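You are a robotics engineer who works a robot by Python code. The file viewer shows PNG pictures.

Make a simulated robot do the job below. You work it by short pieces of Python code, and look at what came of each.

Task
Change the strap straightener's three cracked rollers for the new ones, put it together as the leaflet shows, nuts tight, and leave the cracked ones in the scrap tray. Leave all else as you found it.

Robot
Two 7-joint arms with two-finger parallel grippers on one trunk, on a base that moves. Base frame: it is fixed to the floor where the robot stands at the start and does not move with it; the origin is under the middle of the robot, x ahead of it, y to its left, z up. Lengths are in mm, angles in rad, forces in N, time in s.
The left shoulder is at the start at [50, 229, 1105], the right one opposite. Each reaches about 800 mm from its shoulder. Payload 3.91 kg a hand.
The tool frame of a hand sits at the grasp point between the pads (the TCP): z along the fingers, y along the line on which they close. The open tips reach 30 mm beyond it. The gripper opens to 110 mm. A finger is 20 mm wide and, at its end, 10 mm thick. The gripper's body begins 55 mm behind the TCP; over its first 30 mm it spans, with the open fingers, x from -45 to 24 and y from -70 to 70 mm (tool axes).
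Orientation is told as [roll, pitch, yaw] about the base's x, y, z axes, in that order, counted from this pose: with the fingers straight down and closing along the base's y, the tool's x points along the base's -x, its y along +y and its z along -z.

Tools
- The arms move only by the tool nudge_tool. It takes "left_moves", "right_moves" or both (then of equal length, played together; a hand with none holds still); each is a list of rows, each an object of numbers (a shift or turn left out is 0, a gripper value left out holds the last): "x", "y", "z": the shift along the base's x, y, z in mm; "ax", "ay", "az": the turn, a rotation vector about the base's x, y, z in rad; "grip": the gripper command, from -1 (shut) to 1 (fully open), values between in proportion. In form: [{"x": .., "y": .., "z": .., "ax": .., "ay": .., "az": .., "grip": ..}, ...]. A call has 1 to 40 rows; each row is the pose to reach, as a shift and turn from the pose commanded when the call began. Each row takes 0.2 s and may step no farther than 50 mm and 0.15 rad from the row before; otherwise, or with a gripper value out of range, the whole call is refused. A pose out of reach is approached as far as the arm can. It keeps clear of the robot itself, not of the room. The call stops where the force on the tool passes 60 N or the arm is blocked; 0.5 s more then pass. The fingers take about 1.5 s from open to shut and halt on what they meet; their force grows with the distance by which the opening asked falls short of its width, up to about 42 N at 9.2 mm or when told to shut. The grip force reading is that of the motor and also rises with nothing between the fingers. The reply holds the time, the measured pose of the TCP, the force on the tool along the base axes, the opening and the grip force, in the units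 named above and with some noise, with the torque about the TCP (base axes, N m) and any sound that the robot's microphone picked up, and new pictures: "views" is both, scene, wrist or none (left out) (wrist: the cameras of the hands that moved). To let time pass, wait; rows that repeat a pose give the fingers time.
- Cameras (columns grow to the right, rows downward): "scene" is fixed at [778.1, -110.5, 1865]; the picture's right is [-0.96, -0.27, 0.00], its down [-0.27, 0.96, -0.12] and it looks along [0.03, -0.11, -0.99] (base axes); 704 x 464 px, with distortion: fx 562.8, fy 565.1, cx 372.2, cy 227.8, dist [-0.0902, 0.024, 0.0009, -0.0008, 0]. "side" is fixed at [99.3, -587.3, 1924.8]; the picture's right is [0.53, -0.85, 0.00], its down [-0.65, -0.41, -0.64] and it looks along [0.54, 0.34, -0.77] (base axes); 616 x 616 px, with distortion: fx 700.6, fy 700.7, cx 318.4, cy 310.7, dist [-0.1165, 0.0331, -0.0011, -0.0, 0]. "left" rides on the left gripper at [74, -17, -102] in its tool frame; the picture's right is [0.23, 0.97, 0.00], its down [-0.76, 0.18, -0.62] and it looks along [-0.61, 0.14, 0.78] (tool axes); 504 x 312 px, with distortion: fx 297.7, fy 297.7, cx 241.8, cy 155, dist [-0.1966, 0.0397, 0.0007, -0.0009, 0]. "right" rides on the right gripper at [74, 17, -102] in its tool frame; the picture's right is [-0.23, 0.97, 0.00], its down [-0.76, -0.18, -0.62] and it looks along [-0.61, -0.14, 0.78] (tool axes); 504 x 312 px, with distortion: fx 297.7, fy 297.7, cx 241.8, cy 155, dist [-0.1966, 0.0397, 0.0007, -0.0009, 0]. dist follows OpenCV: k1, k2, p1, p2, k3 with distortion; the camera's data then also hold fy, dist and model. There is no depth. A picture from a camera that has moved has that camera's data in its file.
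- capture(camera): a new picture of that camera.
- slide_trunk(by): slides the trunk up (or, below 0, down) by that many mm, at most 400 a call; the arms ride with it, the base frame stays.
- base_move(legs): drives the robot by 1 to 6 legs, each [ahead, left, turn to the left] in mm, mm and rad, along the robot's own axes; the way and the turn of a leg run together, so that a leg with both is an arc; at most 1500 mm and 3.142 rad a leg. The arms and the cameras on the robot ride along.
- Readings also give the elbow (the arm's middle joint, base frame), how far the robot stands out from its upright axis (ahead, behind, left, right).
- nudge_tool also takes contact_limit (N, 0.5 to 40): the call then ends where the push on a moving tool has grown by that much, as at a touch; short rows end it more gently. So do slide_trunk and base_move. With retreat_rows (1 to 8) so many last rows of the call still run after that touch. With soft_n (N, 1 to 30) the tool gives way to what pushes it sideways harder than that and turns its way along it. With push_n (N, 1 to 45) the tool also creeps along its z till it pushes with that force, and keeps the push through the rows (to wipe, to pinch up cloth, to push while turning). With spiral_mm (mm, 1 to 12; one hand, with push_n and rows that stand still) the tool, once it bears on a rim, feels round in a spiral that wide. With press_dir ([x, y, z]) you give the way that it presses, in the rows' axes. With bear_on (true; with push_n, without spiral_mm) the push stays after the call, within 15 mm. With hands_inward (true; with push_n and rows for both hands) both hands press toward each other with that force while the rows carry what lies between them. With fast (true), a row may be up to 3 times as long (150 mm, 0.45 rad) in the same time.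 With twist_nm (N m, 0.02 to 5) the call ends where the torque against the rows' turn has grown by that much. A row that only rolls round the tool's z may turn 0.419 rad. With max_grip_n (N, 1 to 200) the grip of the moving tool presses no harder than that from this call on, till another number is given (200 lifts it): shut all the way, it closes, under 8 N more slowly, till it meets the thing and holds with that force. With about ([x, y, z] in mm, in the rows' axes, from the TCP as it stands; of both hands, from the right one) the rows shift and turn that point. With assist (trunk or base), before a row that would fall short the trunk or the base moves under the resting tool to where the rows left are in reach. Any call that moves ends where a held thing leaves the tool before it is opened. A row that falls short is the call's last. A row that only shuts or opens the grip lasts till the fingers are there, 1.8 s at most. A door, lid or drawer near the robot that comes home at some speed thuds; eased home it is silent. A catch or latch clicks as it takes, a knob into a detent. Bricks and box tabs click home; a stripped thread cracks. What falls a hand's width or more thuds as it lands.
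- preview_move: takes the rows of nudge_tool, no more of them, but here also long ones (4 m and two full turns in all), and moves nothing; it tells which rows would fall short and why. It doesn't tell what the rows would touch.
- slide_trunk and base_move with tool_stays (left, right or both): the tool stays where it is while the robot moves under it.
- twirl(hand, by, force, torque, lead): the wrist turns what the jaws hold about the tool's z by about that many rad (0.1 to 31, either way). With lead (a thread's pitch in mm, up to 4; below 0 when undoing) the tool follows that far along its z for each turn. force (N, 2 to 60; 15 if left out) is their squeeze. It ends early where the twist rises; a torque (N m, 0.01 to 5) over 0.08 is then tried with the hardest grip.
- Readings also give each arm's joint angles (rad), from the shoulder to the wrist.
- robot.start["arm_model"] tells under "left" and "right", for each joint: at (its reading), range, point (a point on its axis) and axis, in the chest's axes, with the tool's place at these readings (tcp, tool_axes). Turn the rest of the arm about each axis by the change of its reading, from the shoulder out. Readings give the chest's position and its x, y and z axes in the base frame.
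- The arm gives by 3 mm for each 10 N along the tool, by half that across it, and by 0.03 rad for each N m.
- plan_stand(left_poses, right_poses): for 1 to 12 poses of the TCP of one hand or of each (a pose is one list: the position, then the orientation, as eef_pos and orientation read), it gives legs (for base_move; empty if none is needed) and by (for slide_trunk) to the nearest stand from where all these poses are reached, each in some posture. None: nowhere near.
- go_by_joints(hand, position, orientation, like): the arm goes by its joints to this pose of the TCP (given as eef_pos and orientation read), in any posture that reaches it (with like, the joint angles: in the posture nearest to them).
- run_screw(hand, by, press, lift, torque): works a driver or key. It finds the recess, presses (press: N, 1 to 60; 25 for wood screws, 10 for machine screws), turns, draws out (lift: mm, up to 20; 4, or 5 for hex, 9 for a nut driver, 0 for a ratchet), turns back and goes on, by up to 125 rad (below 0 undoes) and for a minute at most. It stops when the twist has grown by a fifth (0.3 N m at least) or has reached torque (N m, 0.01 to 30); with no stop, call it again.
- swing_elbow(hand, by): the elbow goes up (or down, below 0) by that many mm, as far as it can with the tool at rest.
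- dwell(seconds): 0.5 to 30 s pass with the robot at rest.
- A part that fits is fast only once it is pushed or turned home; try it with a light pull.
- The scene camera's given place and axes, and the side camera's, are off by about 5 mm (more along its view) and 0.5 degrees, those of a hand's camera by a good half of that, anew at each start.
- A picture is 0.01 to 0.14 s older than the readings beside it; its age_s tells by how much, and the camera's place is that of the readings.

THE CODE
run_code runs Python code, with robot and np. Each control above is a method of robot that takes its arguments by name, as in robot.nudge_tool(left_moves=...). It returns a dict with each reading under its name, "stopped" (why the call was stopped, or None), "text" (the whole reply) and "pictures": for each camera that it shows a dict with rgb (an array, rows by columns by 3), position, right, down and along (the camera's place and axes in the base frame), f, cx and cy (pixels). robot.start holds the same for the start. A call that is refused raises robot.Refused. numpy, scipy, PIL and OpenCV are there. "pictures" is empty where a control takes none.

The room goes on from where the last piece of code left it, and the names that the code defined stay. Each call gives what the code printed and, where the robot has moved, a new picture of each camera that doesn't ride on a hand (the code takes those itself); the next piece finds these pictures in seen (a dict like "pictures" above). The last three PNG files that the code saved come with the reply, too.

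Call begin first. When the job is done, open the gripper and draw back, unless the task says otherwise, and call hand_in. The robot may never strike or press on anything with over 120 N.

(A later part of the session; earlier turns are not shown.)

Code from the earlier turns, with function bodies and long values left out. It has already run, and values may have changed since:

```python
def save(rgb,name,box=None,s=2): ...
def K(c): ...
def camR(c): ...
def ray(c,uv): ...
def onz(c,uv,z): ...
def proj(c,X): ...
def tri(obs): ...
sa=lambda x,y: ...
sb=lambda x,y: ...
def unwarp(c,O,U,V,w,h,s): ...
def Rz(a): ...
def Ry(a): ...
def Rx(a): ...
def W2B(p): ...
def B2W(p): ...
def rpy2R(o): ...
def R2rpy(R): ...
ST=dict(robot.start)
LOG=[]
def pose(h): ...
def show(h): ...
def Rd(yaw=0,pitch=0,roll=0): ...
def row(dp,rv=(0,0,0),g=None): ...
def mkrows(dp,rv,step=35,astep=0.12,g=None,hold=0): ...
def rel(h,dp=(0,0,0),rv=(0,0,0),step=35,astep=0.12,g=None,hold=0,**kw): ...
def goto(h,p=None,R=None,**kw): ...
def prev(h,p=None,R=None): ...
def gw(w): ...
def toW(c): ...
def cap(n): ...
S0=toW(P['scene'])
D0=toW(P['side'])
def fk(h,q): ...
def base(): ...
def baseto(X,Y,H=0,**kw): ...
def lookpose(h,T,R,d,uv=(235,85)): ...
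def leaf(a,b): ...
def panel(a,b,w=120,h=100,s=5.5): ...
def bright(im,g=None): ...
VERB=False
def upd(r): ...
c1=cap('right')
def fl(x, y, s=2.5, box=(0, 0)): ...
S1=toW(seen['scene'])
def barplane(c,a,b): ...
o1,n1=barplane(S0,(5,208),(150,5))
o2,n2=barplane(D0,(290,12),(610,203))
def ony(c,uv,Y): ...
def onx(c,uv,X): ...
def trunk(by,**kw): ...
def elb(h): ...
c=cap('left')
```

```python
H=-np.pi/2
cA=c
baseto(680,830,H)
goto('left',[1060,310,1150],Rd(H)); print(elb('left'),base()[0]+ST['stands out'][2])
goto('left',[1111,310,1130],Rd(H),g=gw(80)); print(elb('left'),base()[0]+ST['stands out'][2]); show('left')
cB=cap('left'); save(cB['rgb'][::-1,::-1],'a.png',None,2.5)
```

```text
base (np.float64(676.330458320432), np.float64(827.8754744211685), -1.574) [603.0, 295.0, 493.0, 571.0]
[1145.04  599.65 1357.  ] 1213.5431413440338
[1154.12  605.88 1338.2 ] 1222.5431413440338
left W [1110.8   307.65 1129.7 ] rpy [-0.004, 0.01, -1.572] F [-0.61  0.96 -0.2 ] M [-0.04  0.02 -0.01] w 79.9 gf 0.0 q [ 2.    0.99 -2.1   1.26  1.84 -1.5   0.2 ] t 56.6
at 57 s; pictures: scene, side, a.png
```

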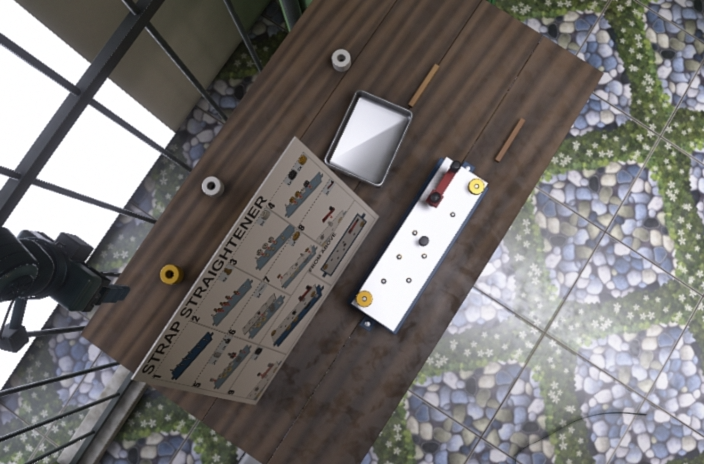

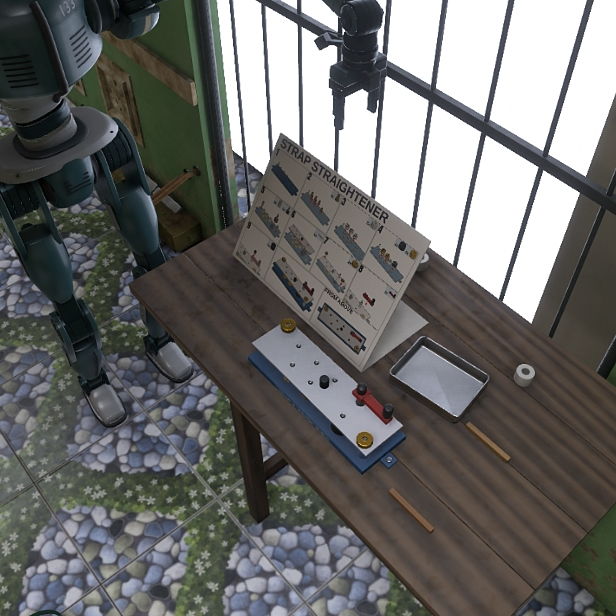

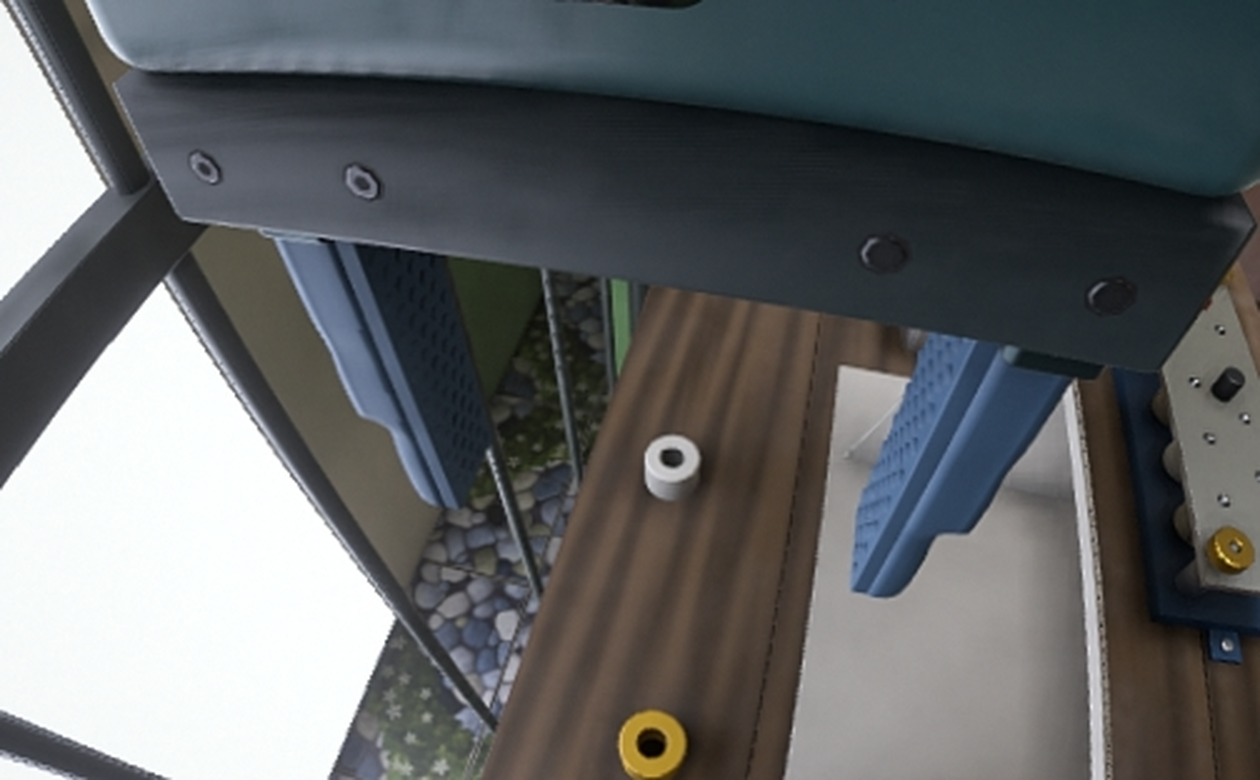

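```python
print('yellow',tri([(cA,fl(398,636)),(cB,fl(651,740))]),'white2',tri([(cA,fl(458,406)),(cB,fl(672,457))]))
def marg(): return round(base()[0]+ST['stands out'][2])
trunk(-90,contact_limit=10)
for z in (1000,950,900):
    goto('left',[1111,300,z],Rd(H)); print(elb('left'),marg()); 
    if marg()>1240: break
show('left')
cC=cap('left'); save(cC['rgb'][::-1,::-1],'a.png',None,2.5)
```

```text
yellow (array([1115.91,  297.19,  815.9 ]), array([1.08, 1.08])) white2 (array([1143.48,  118.19,  819.66]), array([1.16, 1.16]))
chest z 1182.0 [-399.0, 104.0]
[1149.13  594.84 1237.8 ] 1221
[1150.78  588.76 1213.1 ] 1221
[1142.98  580.09 1195.3 ] 1214
left W [1111.31  300.17  899.2 ] rpy [-0.001, 0.0, -1.57] F [-1.53 -0.47  0.7 ] M [-0.   -0.03 -0.03] w 79.9 gf 0.0 q [ 1.72  0.94 -2.14  1.19  1.83 -1.19  0.18] t 65.4
at 65 s; pictures: scene, side, a.png
```

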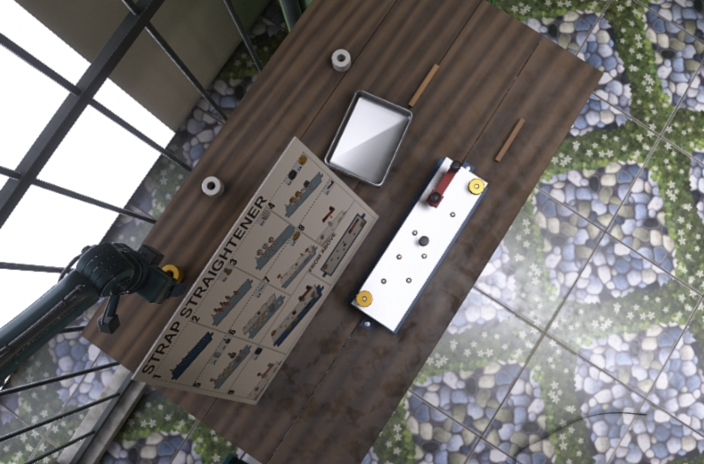

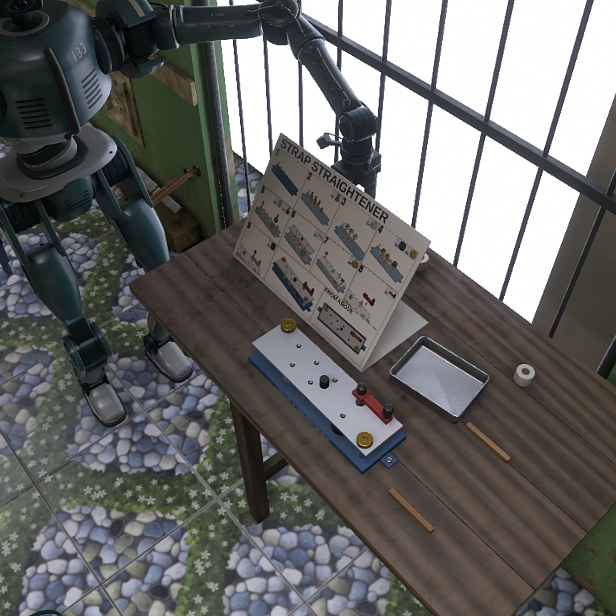

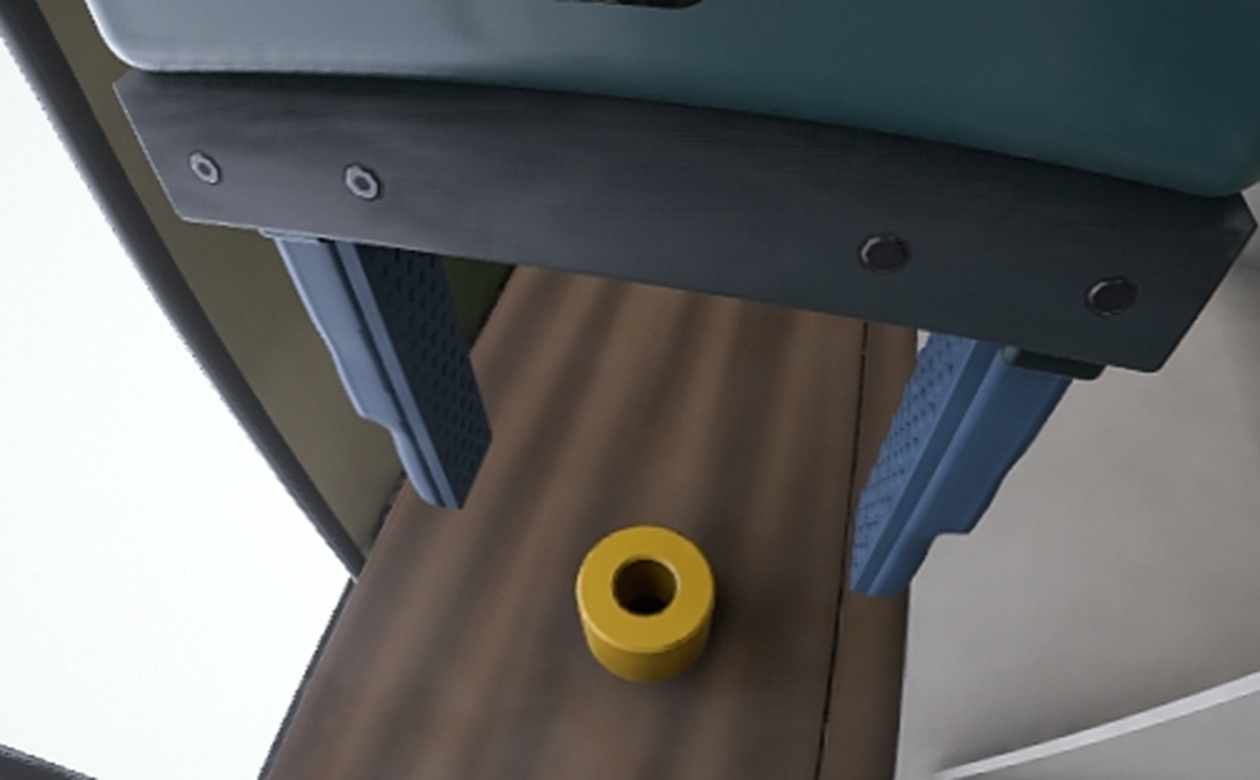

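```python
goto('left',[1111,345,885],Rd(H)); cD=cap('left')
goto('left',[1111,275,885],Rd(H)); cE=cap('left')
def V(c): return np.ascontiguousarray(np.asarray(c['rgb'])[::-1,::-1])
save(np.vstack([V(cD),V(cE)]),'a.png',None,2)
print(marg())
```

```text
1195
at 67 s; pictures: scene, side, a.png
```

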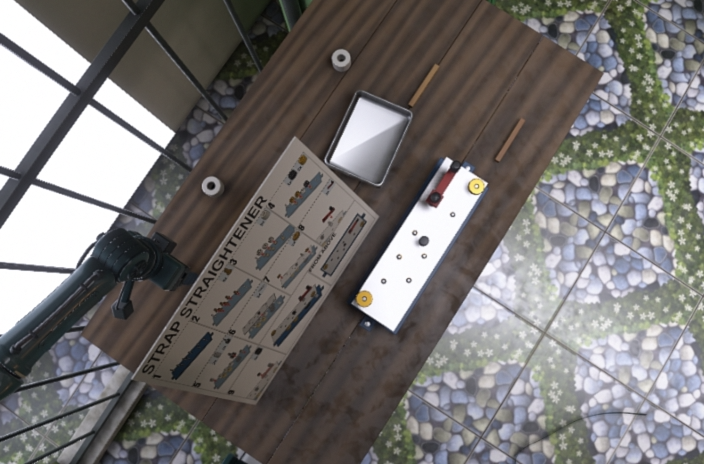

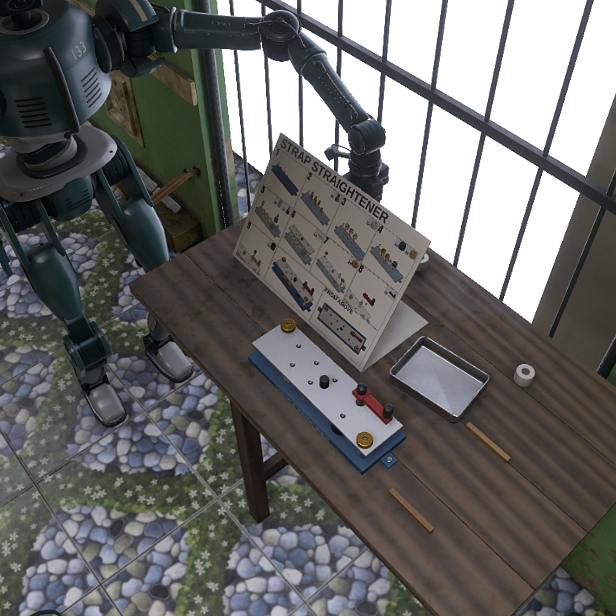

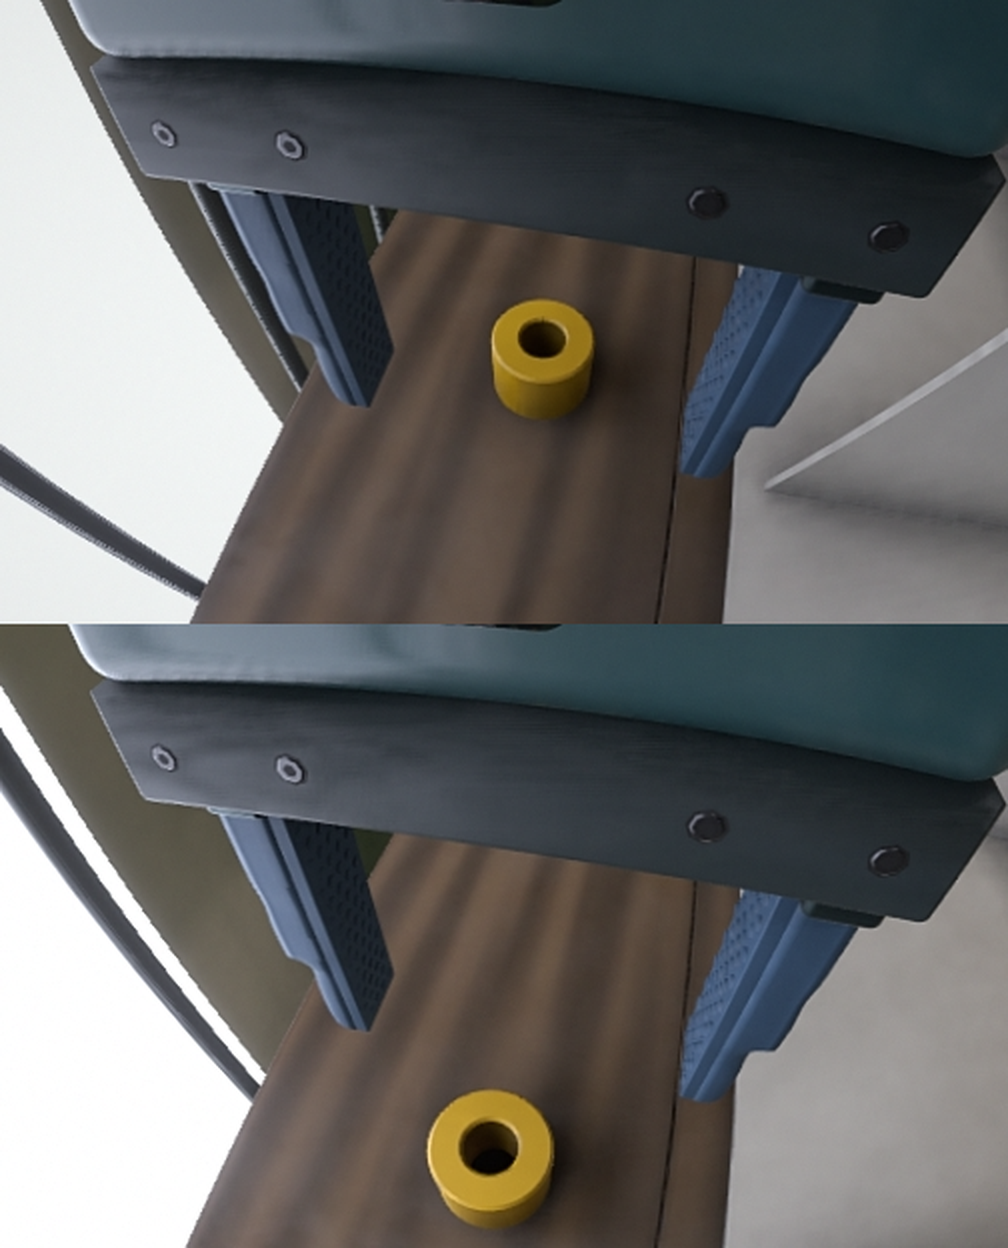

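```python
X,e=tri([(cC,fl(645,587)),(cD,fl(542,339,2)),(cE,fl(490,1148-624,2))]);print(X,e)
print(tri([(cA,fl(398,636)),(cB,fl(651,740)),(cC,fl(645,587)),(cD,fl(542,339,2)),(cE,fl(490,1148-624,2))]))
print('dia',np.linalg.norm(onz(cE,fl(427,1150-624,2),X[2])-onz(cE,fl(554,1150-624,2),X[2])),'bore',np.linalg.norm(onz(cE,fl(460,1148-624,2),X[2])-onz(cE,fl(520,1148-624,2),X[2])))
goto('left',[X[0],X[1],875],Rd(H)); show('left')
r=rel('left',(0,0,-60),step=3,contact_limit=4); show('left'); print(marg())
cF=cap('left'); save(V(cF),'a.png',None,2.5)
```

```text
[1115.03  298.05  821.96] [0.3  0.43 0.49]
(array([1115.11,  297.7 ,  820.35]), array([1.88, 0.78, 0.08, 0.8 , 0.67]))
dia 35.89435868771579 bore 16.96267384810925
left W [1113.99  296.18  874.7 ] rpy [0.002, -0.005, -1.57] F [-0.52 -0.37  0.  ] M [-0.01  0.02  0.  ] w 79.9 gf 0.0 q [ 1.59  0.93 -2.03  1.14  1.77 -1.18  0.17] t 68.0
STOPPED: stopped in row 17 (left hand): the force on the tool changed by as much as was asked; the commanded pose now lies on the row's line, as far along as the tool got
  >> stopped in row 17 (left hand): the force on the tool changed by as much as was asked; the commanded pose now lies on the row's line, as far along as the tool got
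left W [1115.49  296.74  830.1 ] rpy [-0.0, -0.004, -1.57] F [0.29 0.09 0.7 ] M [0.01 0.03 0.04] w 79.9 gf 0.1 q [ 1.49  0.88 -2.04  1.06  1.8  -1.09  0.14] t 72.0
1202
at 72 s; pictures: scene, side, a.png
```

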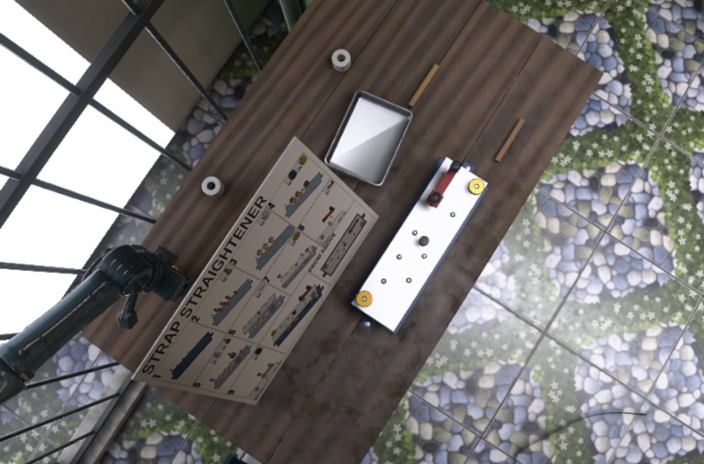

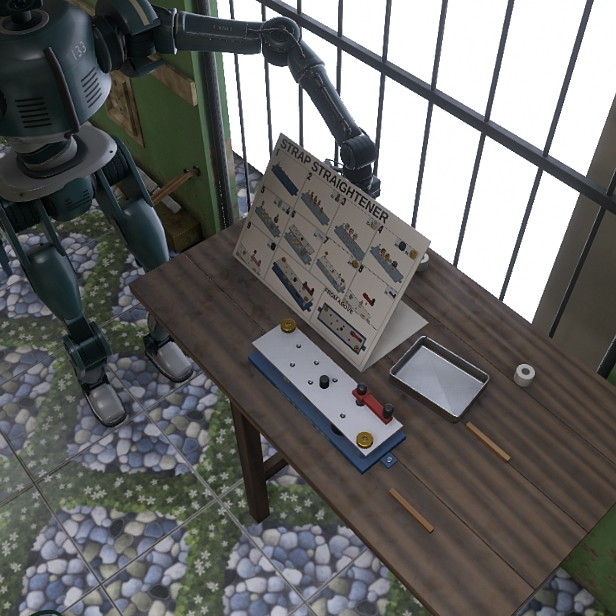

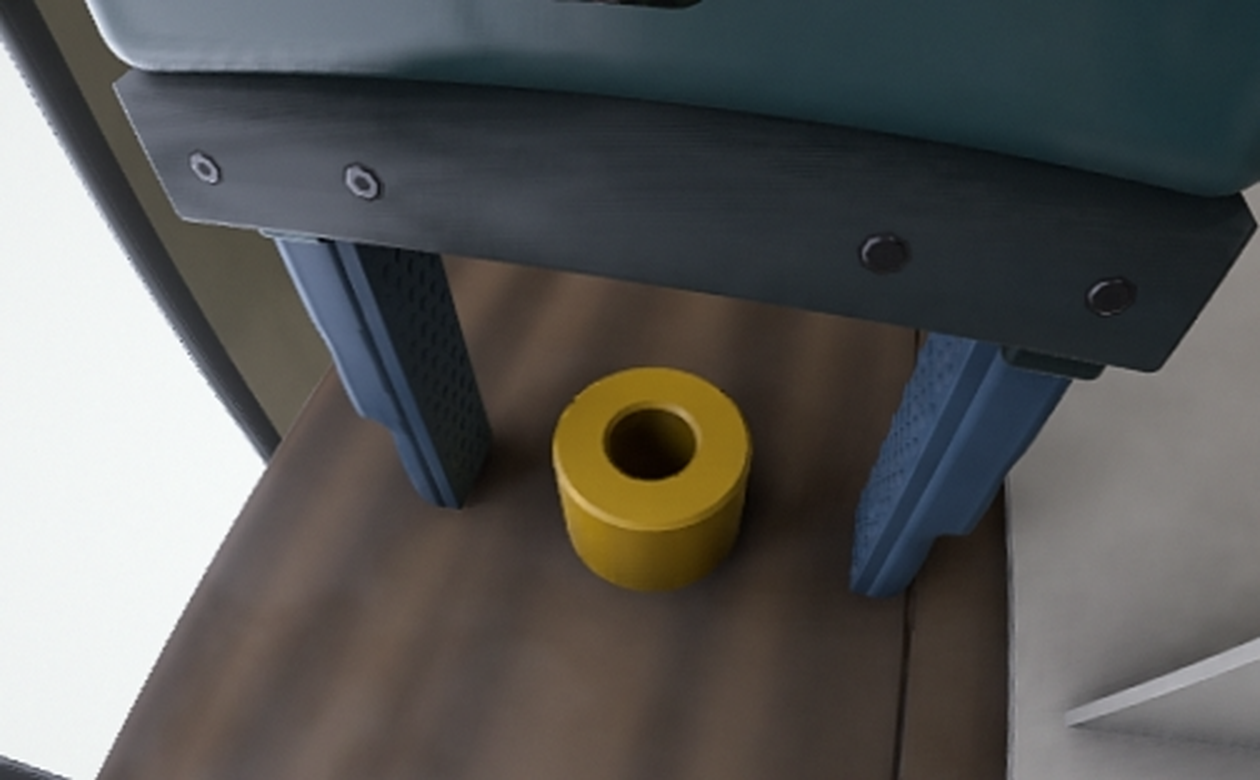

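```python
def grip(h,w,n=None,hold=1,**kw):
    g=-1 if w<=0 else gw(w)
    if n is not None: kw['max_grip_n']=n
    return upd(robot.nudge_tool(**{h+'_moves':[{'grip':float(g)}]*(1+hold)},**kw))
rel('left',(0,0,4))
grip('left',0,20); show('left')
rel('left',(0,0,30),step=10); show('left')
cG=cap('left'); save(V(cG),'a.png',None,2.5)
for z in (920,980,1040):
    goto('left',[1108,290,z],Rd(H)); print(elb('left'),marg()); 
    if marg()>1240: break
```

```text
>> left_mean force: [-0.13, -0.03, -0.05]
  >> right_mean force: [0.07, -0.05, -0.03]
left W [1113.58  299.92  833.3 ] rpy [0.002, -0.004, -1.57] F [0.3  0.72 1.2 ] M [-0.02  0.01  0.  ] w 34.9 gf 20.2 q [ 1.5   0.89 -2.04  1.07  1.79 -1.09  0.14] t 75.5
left W [1115.13  297.26  864.2 ] rpy [0.002, -0.004, -1.57] F [0.04 0.22 0.3 ] M [ 0.02 -0.    0.  ] w 34.9 gf 20.5 q [ 1.57  0.93 -2.03  1.13  1.77 -1.16  0.17] t 76.5
[1141.86  577.24 1193.5 ] 1212
[1144.4   583.98 1215.2 ] 1214
[1141.71  589.01 1237.5 ] 1213
at 80 s; pictures: scene, side, a.png
```

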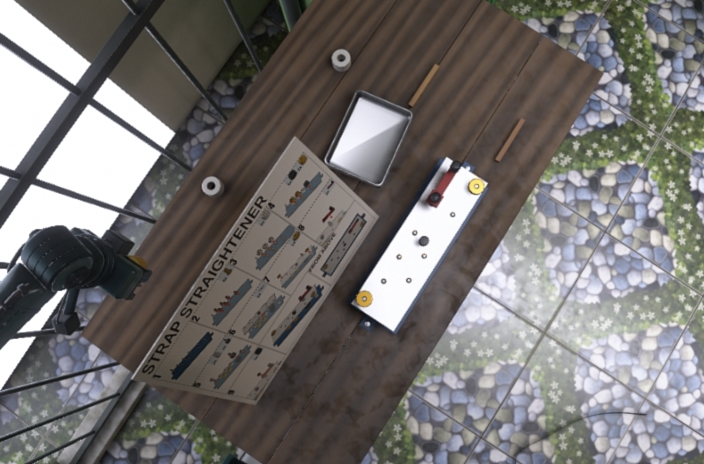

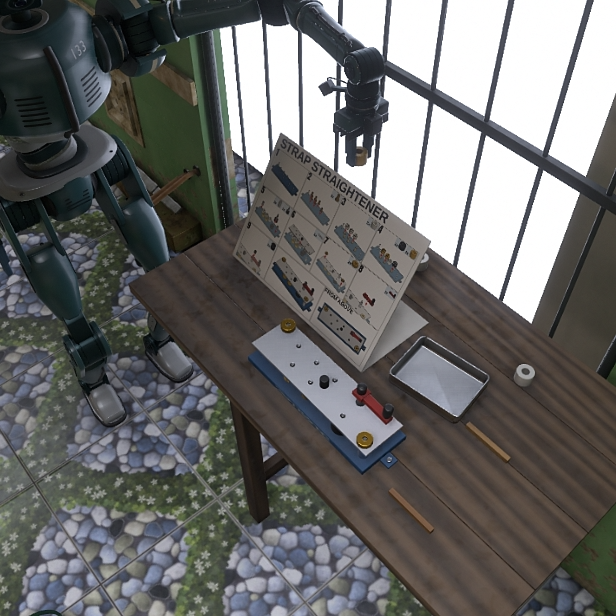

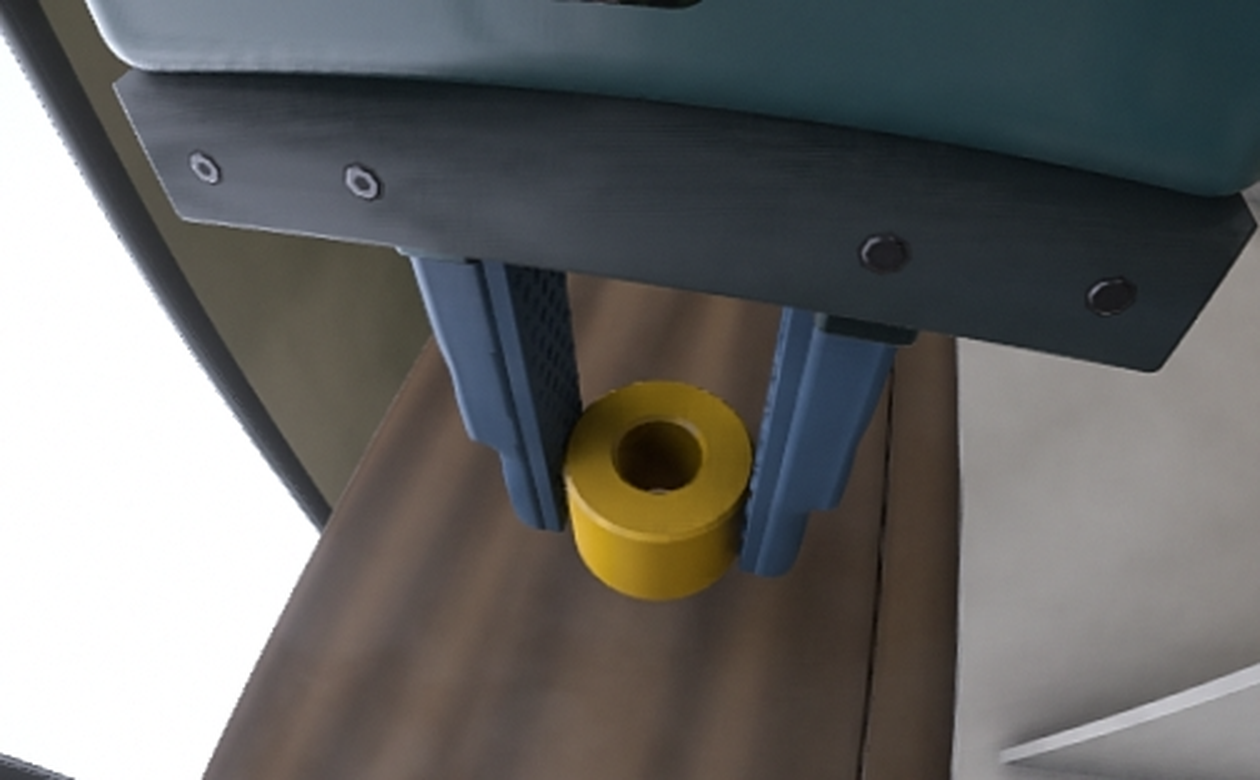

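```python
trunk(90)
goto('left',[1100,290,1150],Rd(H)); show('left'); print(marg())
goto('left',[850,300,1150],Rd(H),step=30); show('left'); print(elb('left'),marg())
prev('left',[760,300,1050],Rd(H))
goto('left',[760,300,1050],Rd(H)); show('left')
trunk(-90)
prev('left',[760,280,834],Rd(H))
goto('left',[760,280,850],Rd(H)); show('left')
r=rel('left',(0,0,-22),step=2,contact_limit=3); show('left')
```

```text
chest z 1269.4 [-490.0, 13.0]
left W [1100.96  290.94 1151.1 ] rpy [0.0, -0.001, -1.57] F [ 0.45 -0.8   1.2 ] M [0.02 0.03 0.01] w 34.9 gf 19.8 q [ 1.95  0.94 -1.97  1.19  1.81 -1.57  0.21] t 82.0
1211
left W [ 849.37  300.42 1148.6 ] rpy [-0.002, -0.001, -1.57] F [ 0.   0.  -0.5] M [-0.03 -0.02 -0.03] w 34.9 gf 19.5 q [ 1.93  0.57 -1.9   1.45  1.89 -1.48  0.82] t 84.3
[1054.9   515.91 1359.9 ] 1129
every row is in reach
left W [ 761.69  299.52 1051.6 ] rpy [-0.002, -0.001, -1.57] F [ 0.32 -0.01  0.5 ] M [-0.01 -0.02  0.  ] w 34.9 gf 19.8 q [ 1.75  0.34 -1.94  1.37  1.8  -1.31  0.97] t 85.7
chest z 1183.2 [-400.0, 103.0]
every row is in reach
left W [760.89 279.93 849.3 ] rpy [-0.002, -0.001, -1.57] F [ 0.18 -0.26  0.  ] M [-0.01  0.02  0.01] w 34.9 gf 20.2 q [ 1.53  0.24 -2.01  1.15  1.73 -1.14  0.88] t 88.7
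STOPPED: stopped in row 10 (left hand): the force on the tool changed by as much as was asked; the commanded pose now lies on the row's line, as far along as the tool got
  >> stopped in row 10 (left hand): the force on the tool changed by as much as was asked; the commanded pose now lies on the row's line, as far along as the tool got
left W [761.56 281.5  833.5 ] rpy [0.005, 0.007, -1.57] F [-0.38 -1.48  0.  ] M [ 0.   -0.01 -0.03] w 34.9 gf 20.2 q [ 1.49  0.22 -2.01  1.1   1.72 -1.13  0.87] t 91.2
at 91 s; pictures: scene, side
```

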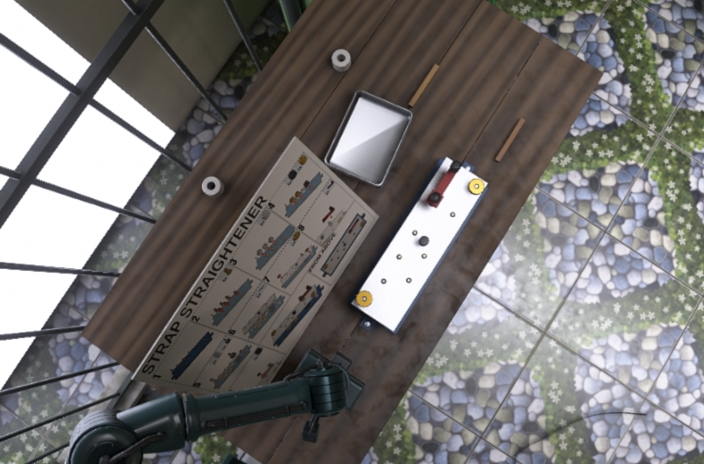

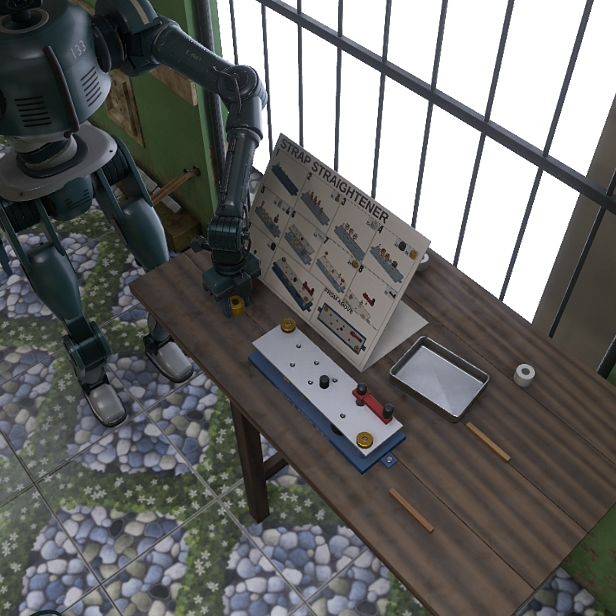

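```python
def upd(r):
    for k,v in r.items():
        if k not in('pictures',): ST[k]=v
    LOG.append({k:v for k,v in r.items() if k not in('pictures',)})
    if r.get('stopped'): print('STOPPED:',r['stopped'][:110])
    for l in r['text'].split('\n'):
        k=l.split(':')[0]
        if k not in robot.start and not l.startswith('at ') and not l.startswith('stopped in') and (VERB or ('joints allow a turn' not in l and 'mean force' not in l)): print('  >>',l)
    return r
grip('left',70); 
rel('left',(0,0,60),step=20)
for i in range(16):
    r=upd(robot.dwell(seconds=0.5)); print(ST['time'],pose('left')[0],np.round(R2rpy(pose('left')[1]),3).tolist(),B2W(ST['chest position']),pose('right')[0],np.round(base(),3))
```

```text
93.7 [763.04 281.11 895.4 ] [0.005, 0.007, -1.57] [ 675.65  827.35 1183.  ] [ 342.9   442.21 1071.1 ] [676.54 827.52  -1.57]
94.2 [763.04 281.11 895.4 ] [0.005, 0.007, -1.57] [ 675.65  827.35 1183.  ] [ 342.9   442.21 1071.1 ] [676.54 827.52  -1.57]
94.7 [763.04 281.11 895.4 ] [0.005, 0.007, -1.57] [ 675.65  827.35 1183.  ] [ 342.9   442.21 1071.1 ] [676.54 827.52  -1.57]
95.2 [763.04 281.11 895.4 ] [0.005, 0.007, -1.57] [ 675.65  827.35 1183.  ] [ 342.9   442.21 1071.1 ] [676.54 827.52  -1.57]
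95.7 [763.04 281.11 895.4 ] [0.005, 0.007, -1.57] [ 675.65  827.35 1183.  ] [ 342.9   442.21 1071.1 ] [676.54 827.52  -1.57]
96.2 [763.04 281.11 895.4 ] [0.005, 0.007, -1.57] [ 675.65  827.35 1183.  ] [ 342.9   442.21 1071.1 ] [676.54 827.52  -1.57]
96.7 [763.04 281.11 895.4 ] [0.005, 0.007, -1.57] [ 675.65  827.35 1183.  ] [ 342.9   442.21 1071.1 ] [676.54 827.52  -1.57]
97.2 [763.04 281.11 895.4 ] [0.005, 0.007, -1.57] [ 675.65  827.35 1183.  ] [ 342.9   442.21 1071.1 ] [676.54 827.52  -1.57]
97.8 [763.04 281.11 895.4 ] [0.005, 0.007, -1.57] [ 675.65  827.35 1183.  ] [ 342.9   442.21 1071.1 ] [676.54 827.52  -1.57]
98.3 [763.04 281.11 895.4 ] [0.005, 0.007, -1.57] [ 675.65  827.35 1183.  ] [ 342.9   442.21 1071.1 ] [676.54 827.52  -1.57]
98.8 [763.04 281.11 895.4 ] [0.005, 0.007, -1.57] [ 675.65  827.35 1183.  ] [ 342.9   442.21 1071.1 ] [676.54 827.52  -1.57]
99.3 [763.04 281.11 895.4 ] [0.005, 0.007, -1.57] [ 675.65  827.35 1183.  ] [ 342.9   442.21 1071.1 ] [676.54 827.52  -1.57]
99.8 [763.04 281.11 895.4 ] [0.005, 0.007, -1.57] [ 675.65  827.35 1183.  ] [ 342.9   442.21 1071.1 ] [676.54 827.52  -1.57]
100.3 [763.04 281.11 895.4 ] [0.005, 0.007, -1.57] [ 675.65  827.35 1183.  ] [ 342.9   442.21 1071.1 ] [676.54 827.52  -1.57]
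100.8 [763.04 281.11 895.4 ] [0.005, 0.007, -1.57] [ 675.65  827.35 1183.  ] [ 342.9   442.21 1071.1 ] [676.54 827.52  -1.57]
101.3 [763.04 281.11 895.4 ] [0.005, 0.007, -1.57] [ 675.65  827.35 1183.  ] [ 342.9   442.21 1071.1 ] [676.54 827.52  -1.57]
at 101 s; pictures: scene, side
```

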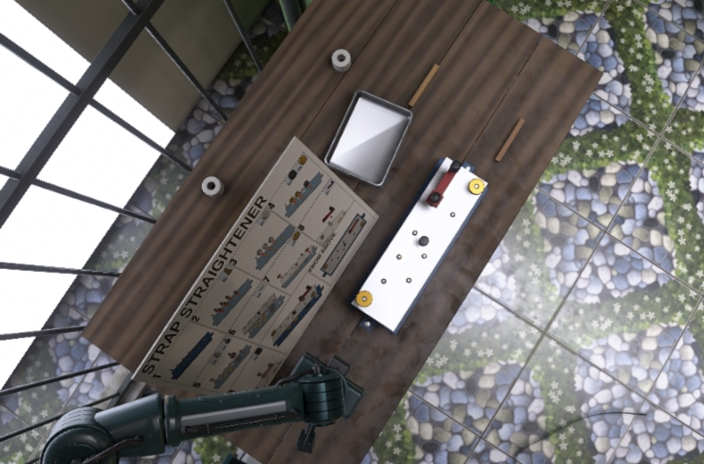

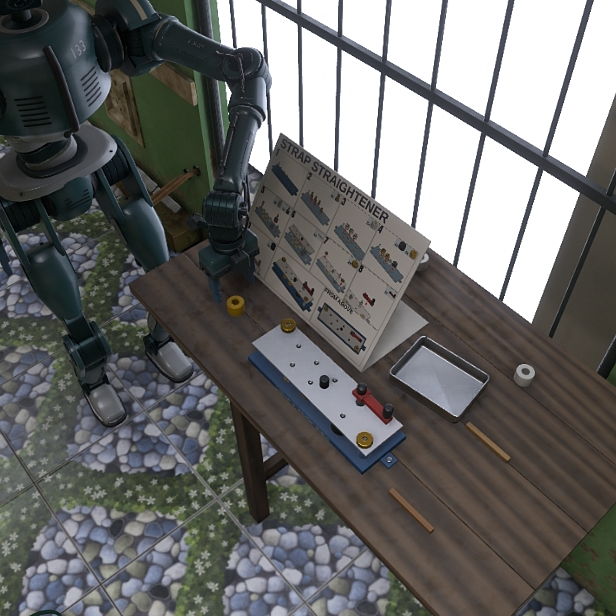

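```python
print(r['text'])
def pr(h='left'): print(ST['time'],pose(h)[0],np.round(R2rpy(pose(h)[1]),3).tolist(),B2W(ST['chest position']),np.round(base(),3))
for d in [(0,0,20),(0,0,0),(0,0,0),(1,0,0),(1,0,0),(0,1,0),(0,1,0),(0,0,-1),(-2,-2,1)]:
    rel('left',d); print(d,end=' '); pr()
    upd(robot.dwell(seconds=1)); print('   dwell',end=' '); pr()
```

```text
time: 101.3
left_eef_pos: [811.9, 45.5, 895.4]
left_orientation: [0.005, 0.007, -1.867]
left_ft_force: [-0.1, 0.1, -1.1]
left_mean force: [0.01, 0.09, -0.02]
left_moment: [0.01, 0.0, 0.05]
left_gripper_width: 70.2
left_grasp_force: 0.1
left_joint angles: [1.595, 0.274, -1.958, 1.201, 1.738, -1.234, 0.897]
left_elbow: [1063.6, 169.6, 1181.8]
right_eef_pos: [457.3, 322.5, 1071.1]
right_orientation: [-0.002, -0.005, -1.87]
right_ft_force: [-0.8, 0.3, 0.1]
right_mean force: [-0.2, 0.12, 0.07]
right_moment: [0.0, -0.01, 0.03]
right_gripper_width: 110.0
right_grasp_force: 0.1
right_joint angles: [-0.499, 2.061, 0.541, 2.019, 1.95, -1.377, 0.658]
right_elbow: [371.0, 606.3, 1312.8]
trunk travel left (down, up): [-403.0, 100.0]
robot x, y, heading: [889.1, 593.3, -1.871]
stands out: [595.0, 295.0, 368.0, 571.0]
chest position: [888.2, 593.4, 1183.0]
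chest axes: [[-0.2958, -0.9553, 0.0], [0.9553, -0.2958, 0.0], [0.0, 0.0, 1.0]]
(0, 0, 20) 104.2 [760.54 281.08 914.9 ] [0.005, 0.007, -1.57] [ 675.78  825.93 1192.4 ] [676.51 827.62  -1.57]
   dwell 105.2 [762.1  280.09 913.3 ] [0.005, 0.005, -1.57] [ 675.61  826.82 1193.1 ] [676.54 827.52  -1.57]
(0, 0, 0) 105.4 [762.19 280.12 913.3 ] [0.005, 0.005, -1.57] [ 675.61  826.82 1193.1 ] [676.54 827.52  -1.57]
   dwell 106.4 [762.19 280.12 913.2 ] [0.005, 0.007, -1.57] [ 675.61  826.82 1193.1 ] [676.54 827.52  -1.57]
(0, 0, 0) 106.7 [762.19 280.12 913.2 ] [0.005, 0.007, -1.57] [ 675.61  826.82 1193.1 ] [676.54 827.52  -1.57]
   dwell 107.7 [762.1  280.09 913.2 ] [0.005, 0.007, -1.57] [ 675.61  826.82 1193.1 ] [676.54 827.52  -1.57]
(1, 0, 0) 108.2 [762.54 280.02 913.2 ] [0.005, 0.007, -1.57] [ 675.61  826.82 1193.1 ] [676.54 827.52  -1.57]
   dwell 109.2 [762.26 280.25 913.1 ] [0.005, 0.007, -1.57] [ 675.61  826.82 1193.1 ] [676.54 827.52  -1.57]
(1, 0, 0) 109.6 [762.11 280.72 913.4 ] [0.005, 0.007, -1.57] [ 675.7   826.85 1193.1 ] [676.54 827.52  -1.57]
   dwell 110.6 [762.27 280.56 913.4 ] [0.005, 0.007, -1.57] [ 675.61  826.82 1193.1 ] [676.54 827.52  -1.57]
(0, 1, 0) 111.2 [762.65 282.04 914.4 ] [0.005, 0.007, -1.57] [ 675.61  826.82 1193.1 ] [676.54 827.52  -1.57]
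   dwell 112.2 [762.77 281.97 914.4 ] [0.005, 0.007, -1.57] [ 675.61  826.82 1193.1 ] [676.54 827.52  -1.57]
(0, 1, 0) 112.7 [763.6  283.38 913.7 ] [0.005, 0.007, -1.57] [ 675.61  826.82 1193.1 ] [676.54 827.52  -1.57]
   dwell 113.7 [763.6  283.38 913.7 ] [0.005, 0.007, -1.57] [ 675.61  826.82 1193.1 ] [676.54 827.52  -1.57]
(0, 0, -1) 114.0 [763.6  283.38 913.7 ] [0.005, 0.007, -1.57] [ 675.61  826.82 1193.1 ] [676.54 827.52  -1.57]
   dwell 115.0 [763.6  283.38 913.7 ] [0.005, 0.007, -1.57] [ 675.61  826.82 1193.1 ] [676.54 827.52  -1.57]
(-2, -2, 1) 115.6 [761.47 281.47 914.5 ] [0.007, 0.005, -1.57] [ 675.61  826.82 1193.1 ] [676.54 827.52  -1.57]
   dwell 116.6 [761.44 281.56 914.5 ] [0.005, 0.005, -1.569] [ 675.61  826.82 1193.1 ] [676.54 827.52  -1.57]
at 117 s; pictures: scene, side
```

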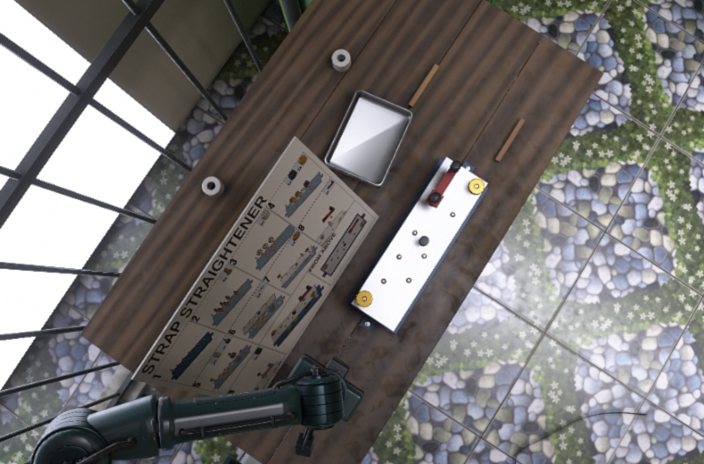

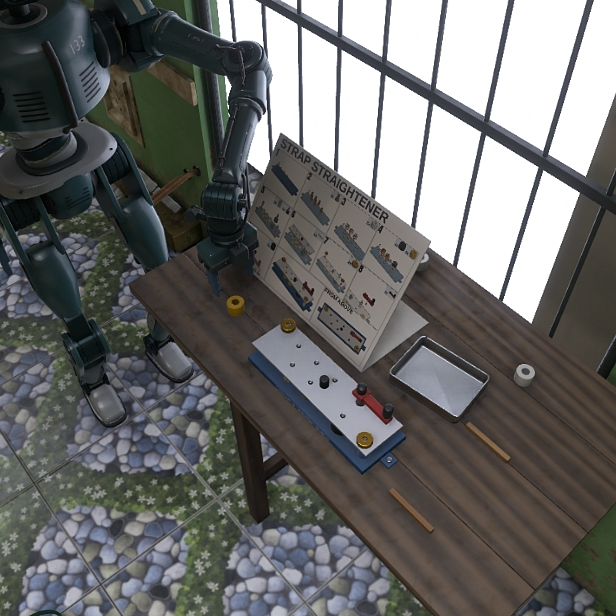

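```python
def settle(s=1.0): return upd(robot.dwell(seconds=s))
goto('left',[760,290,1060],Rd(H))
trunk(75)
goto('left',[780,290,1150],Rd(H)); show('left')
baseto(690,685,H); show('left')
goto('left',[1000,110,1150],Rd(H)); print(elb('left'),marg())
goto('left',[1100,112,1140],Rd(H)); print(elb('left'),marg())
goto('left',[1140,116,1130],Rd(H)); print(elb('left'),marg())
```

```text
chest z 1268.1 [-488.0, 15.0]
left W [ 781.19  289.81 1151.3 ] rpy [-0.002, -0.004, -1.575] F [ 0.07  0.12 -0.6 ] M [-0.02 -0.03 -0.01] w 70.2 gf 0.0 q [ 1.87  0.39 -1.81  1.32  1.87 -1.52  0.89] t 120.2
base (np.float64(685.719415100948), np.float64(685.8030721377778), -1.574) [585.0, 295.0, 397.0, 572.0]
left W [ 794.62  144.79 1151.6 ] rpy [0.0, -0.002, -1.575] F [-0.21 -0.69  0.  ] M [-0.01 -0.    0.02] w 70.2 gf 0.1 q [ 1.87  0.38 -1.82  1.31  1.87 -1.52  0.89] t 121.9
[1106.6   392.43 1333.4 ] 1168
[1128.64  416.12 1322.5 ] 1193
[1134.56  416.57 1313.1 ] 1199
at 126 s; pictures: scene, side
```

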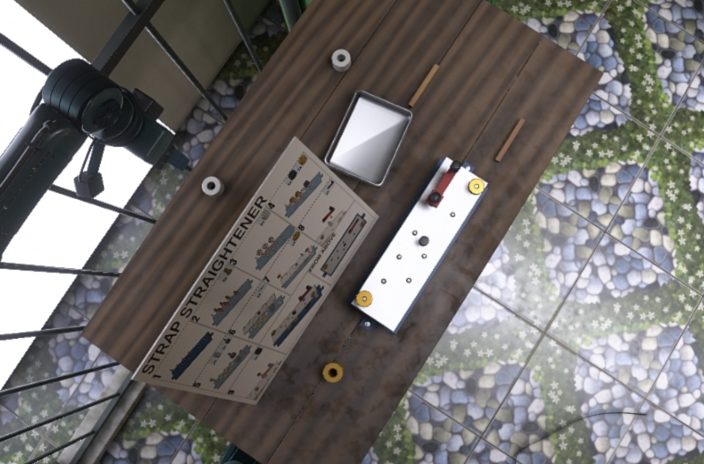

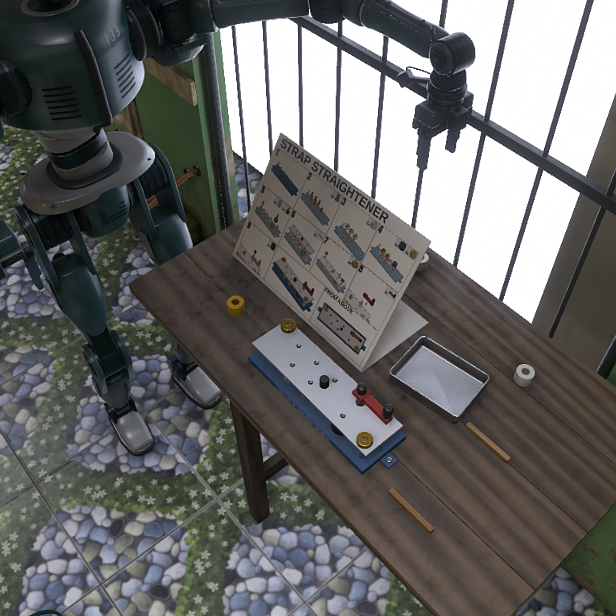

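```python
trunk(-90,contact_limit=10)
prev('left',[1143,118,834],Rd(H))
for z in (990,940,880):
    goto('left',[1141,118,z],Rd(H)); print(elb('left'),marg(),ST['chest position'][2]); 
    if marg()>1240: break
settle(); show('left')
cC=cap('left'); save(V(cC),'a.png',None,2.5)
```

```text
chest z 1178.1 [-398.0, 105.0]
every row is in reach
[1139.93  416.12 1208.3 ] 1203 1178.1
[1133.64  411.37 1182.2 ] 1199 1178.1
[1126.88  405.12 1161.7 ] 1196 1177.3
left W [1140.18  115.95  882.2 ] rpy [0.002, -0.005, -1.568] F [ 0.23  0.28 -0.4 ] M [0.01 0.02 0.  ] w 70.2 gf 0.2 q [ 1.53  0.81 -1.95  0.86  1.82 -1.24  0.03] t 135.9
at 136 s; pictures: scene, side, a.png
```

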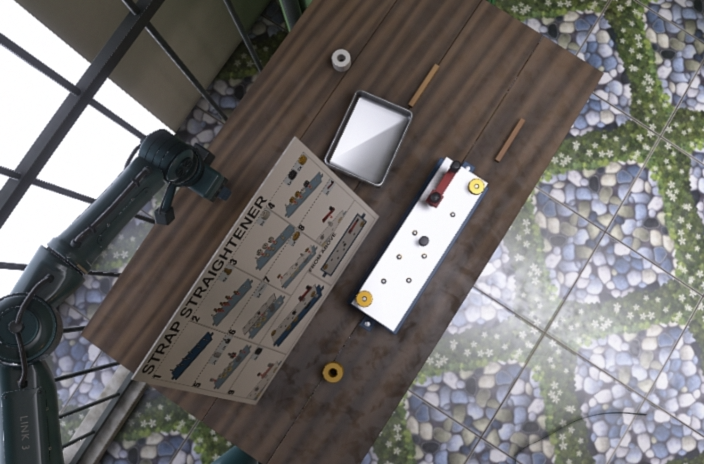

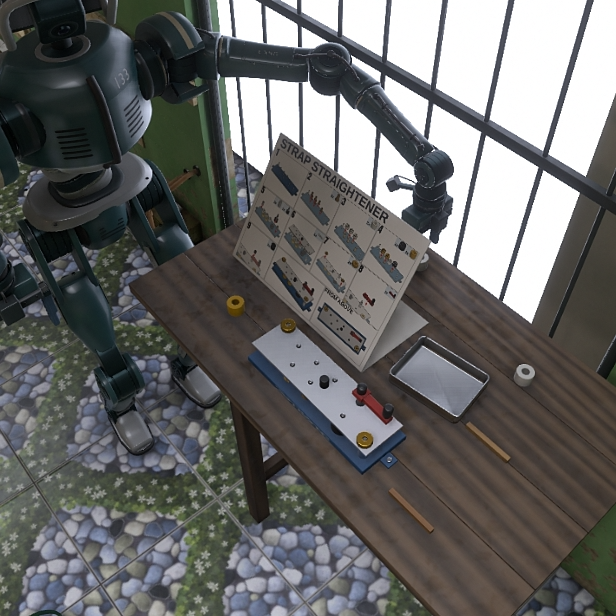

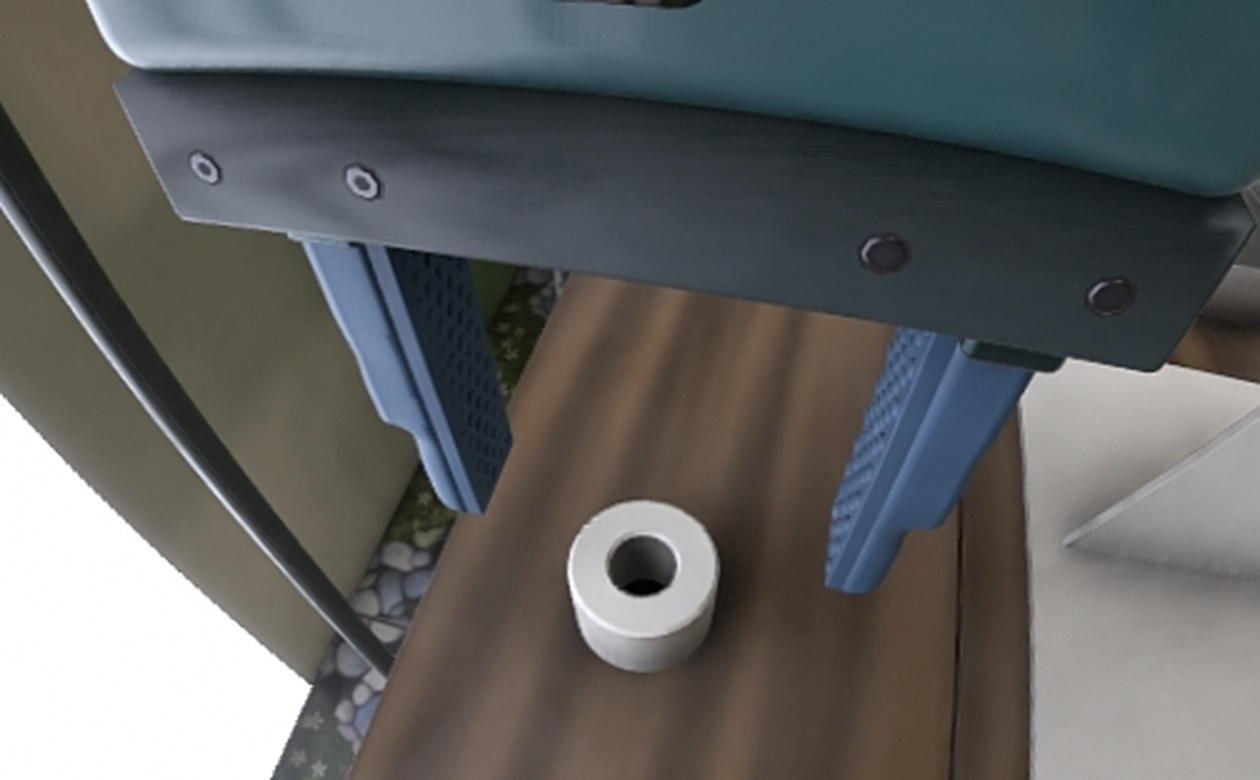

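```python
X=onz(cC,fl(643,565),823);print(X)
goto('left',[X[0]-0.5,X[1],860],Rd(H)); settle(0.7)
goto('left',[X[0]-0.5,X[1],835],Rd(H),step=5,contact_limit=5); settle(0.7); show('left'); print(elb('left'),marg())
grip('left',0,20); show('left')
rel('left',(0,0,30),step=10)
cG2=cap('left'); save(V(cG2),'a.png',None,2.5)
for z in (920,980,1040):
    goto('left',[1138,114,z],Rd(H)); print(elb('left'),marg()); 
    if marg()>1240: break
```

```text
[1144.7   117.24  823.  ]
left W [1143.13  117.59  834.2 ] rpy [-0.001, -0.005, -1.568] F [-0.27 -0.82 -0.5 ] M [ 0.01 -0.01  0.01] w 70.2 gf 0.1 q [ 1.41  0.76 -1.92  0.76  1.83 -1.18 -0.03] t 139.3
[1116.41  395.23 1134.8 ] 1201
left W [1143.26  117.52  834.2 ] rpy [-0.002, -0.004, -1.567] F [ 0.79 -0.18 -0.1 ] M [0.04 0.02 0.02] w 34.6 gf 20.0 q [ 1.41  0.76 -1.92  0.76  1.83 -1.18 -0.03] t 141.9
[1129.13  406.65 1175.9 ] 1198
[1137.15  412.55 1204.2 ] 1203
[1136.77  416.52 1223.9 ] 1201
at 146 s; pictures: scene, side, a.png
```

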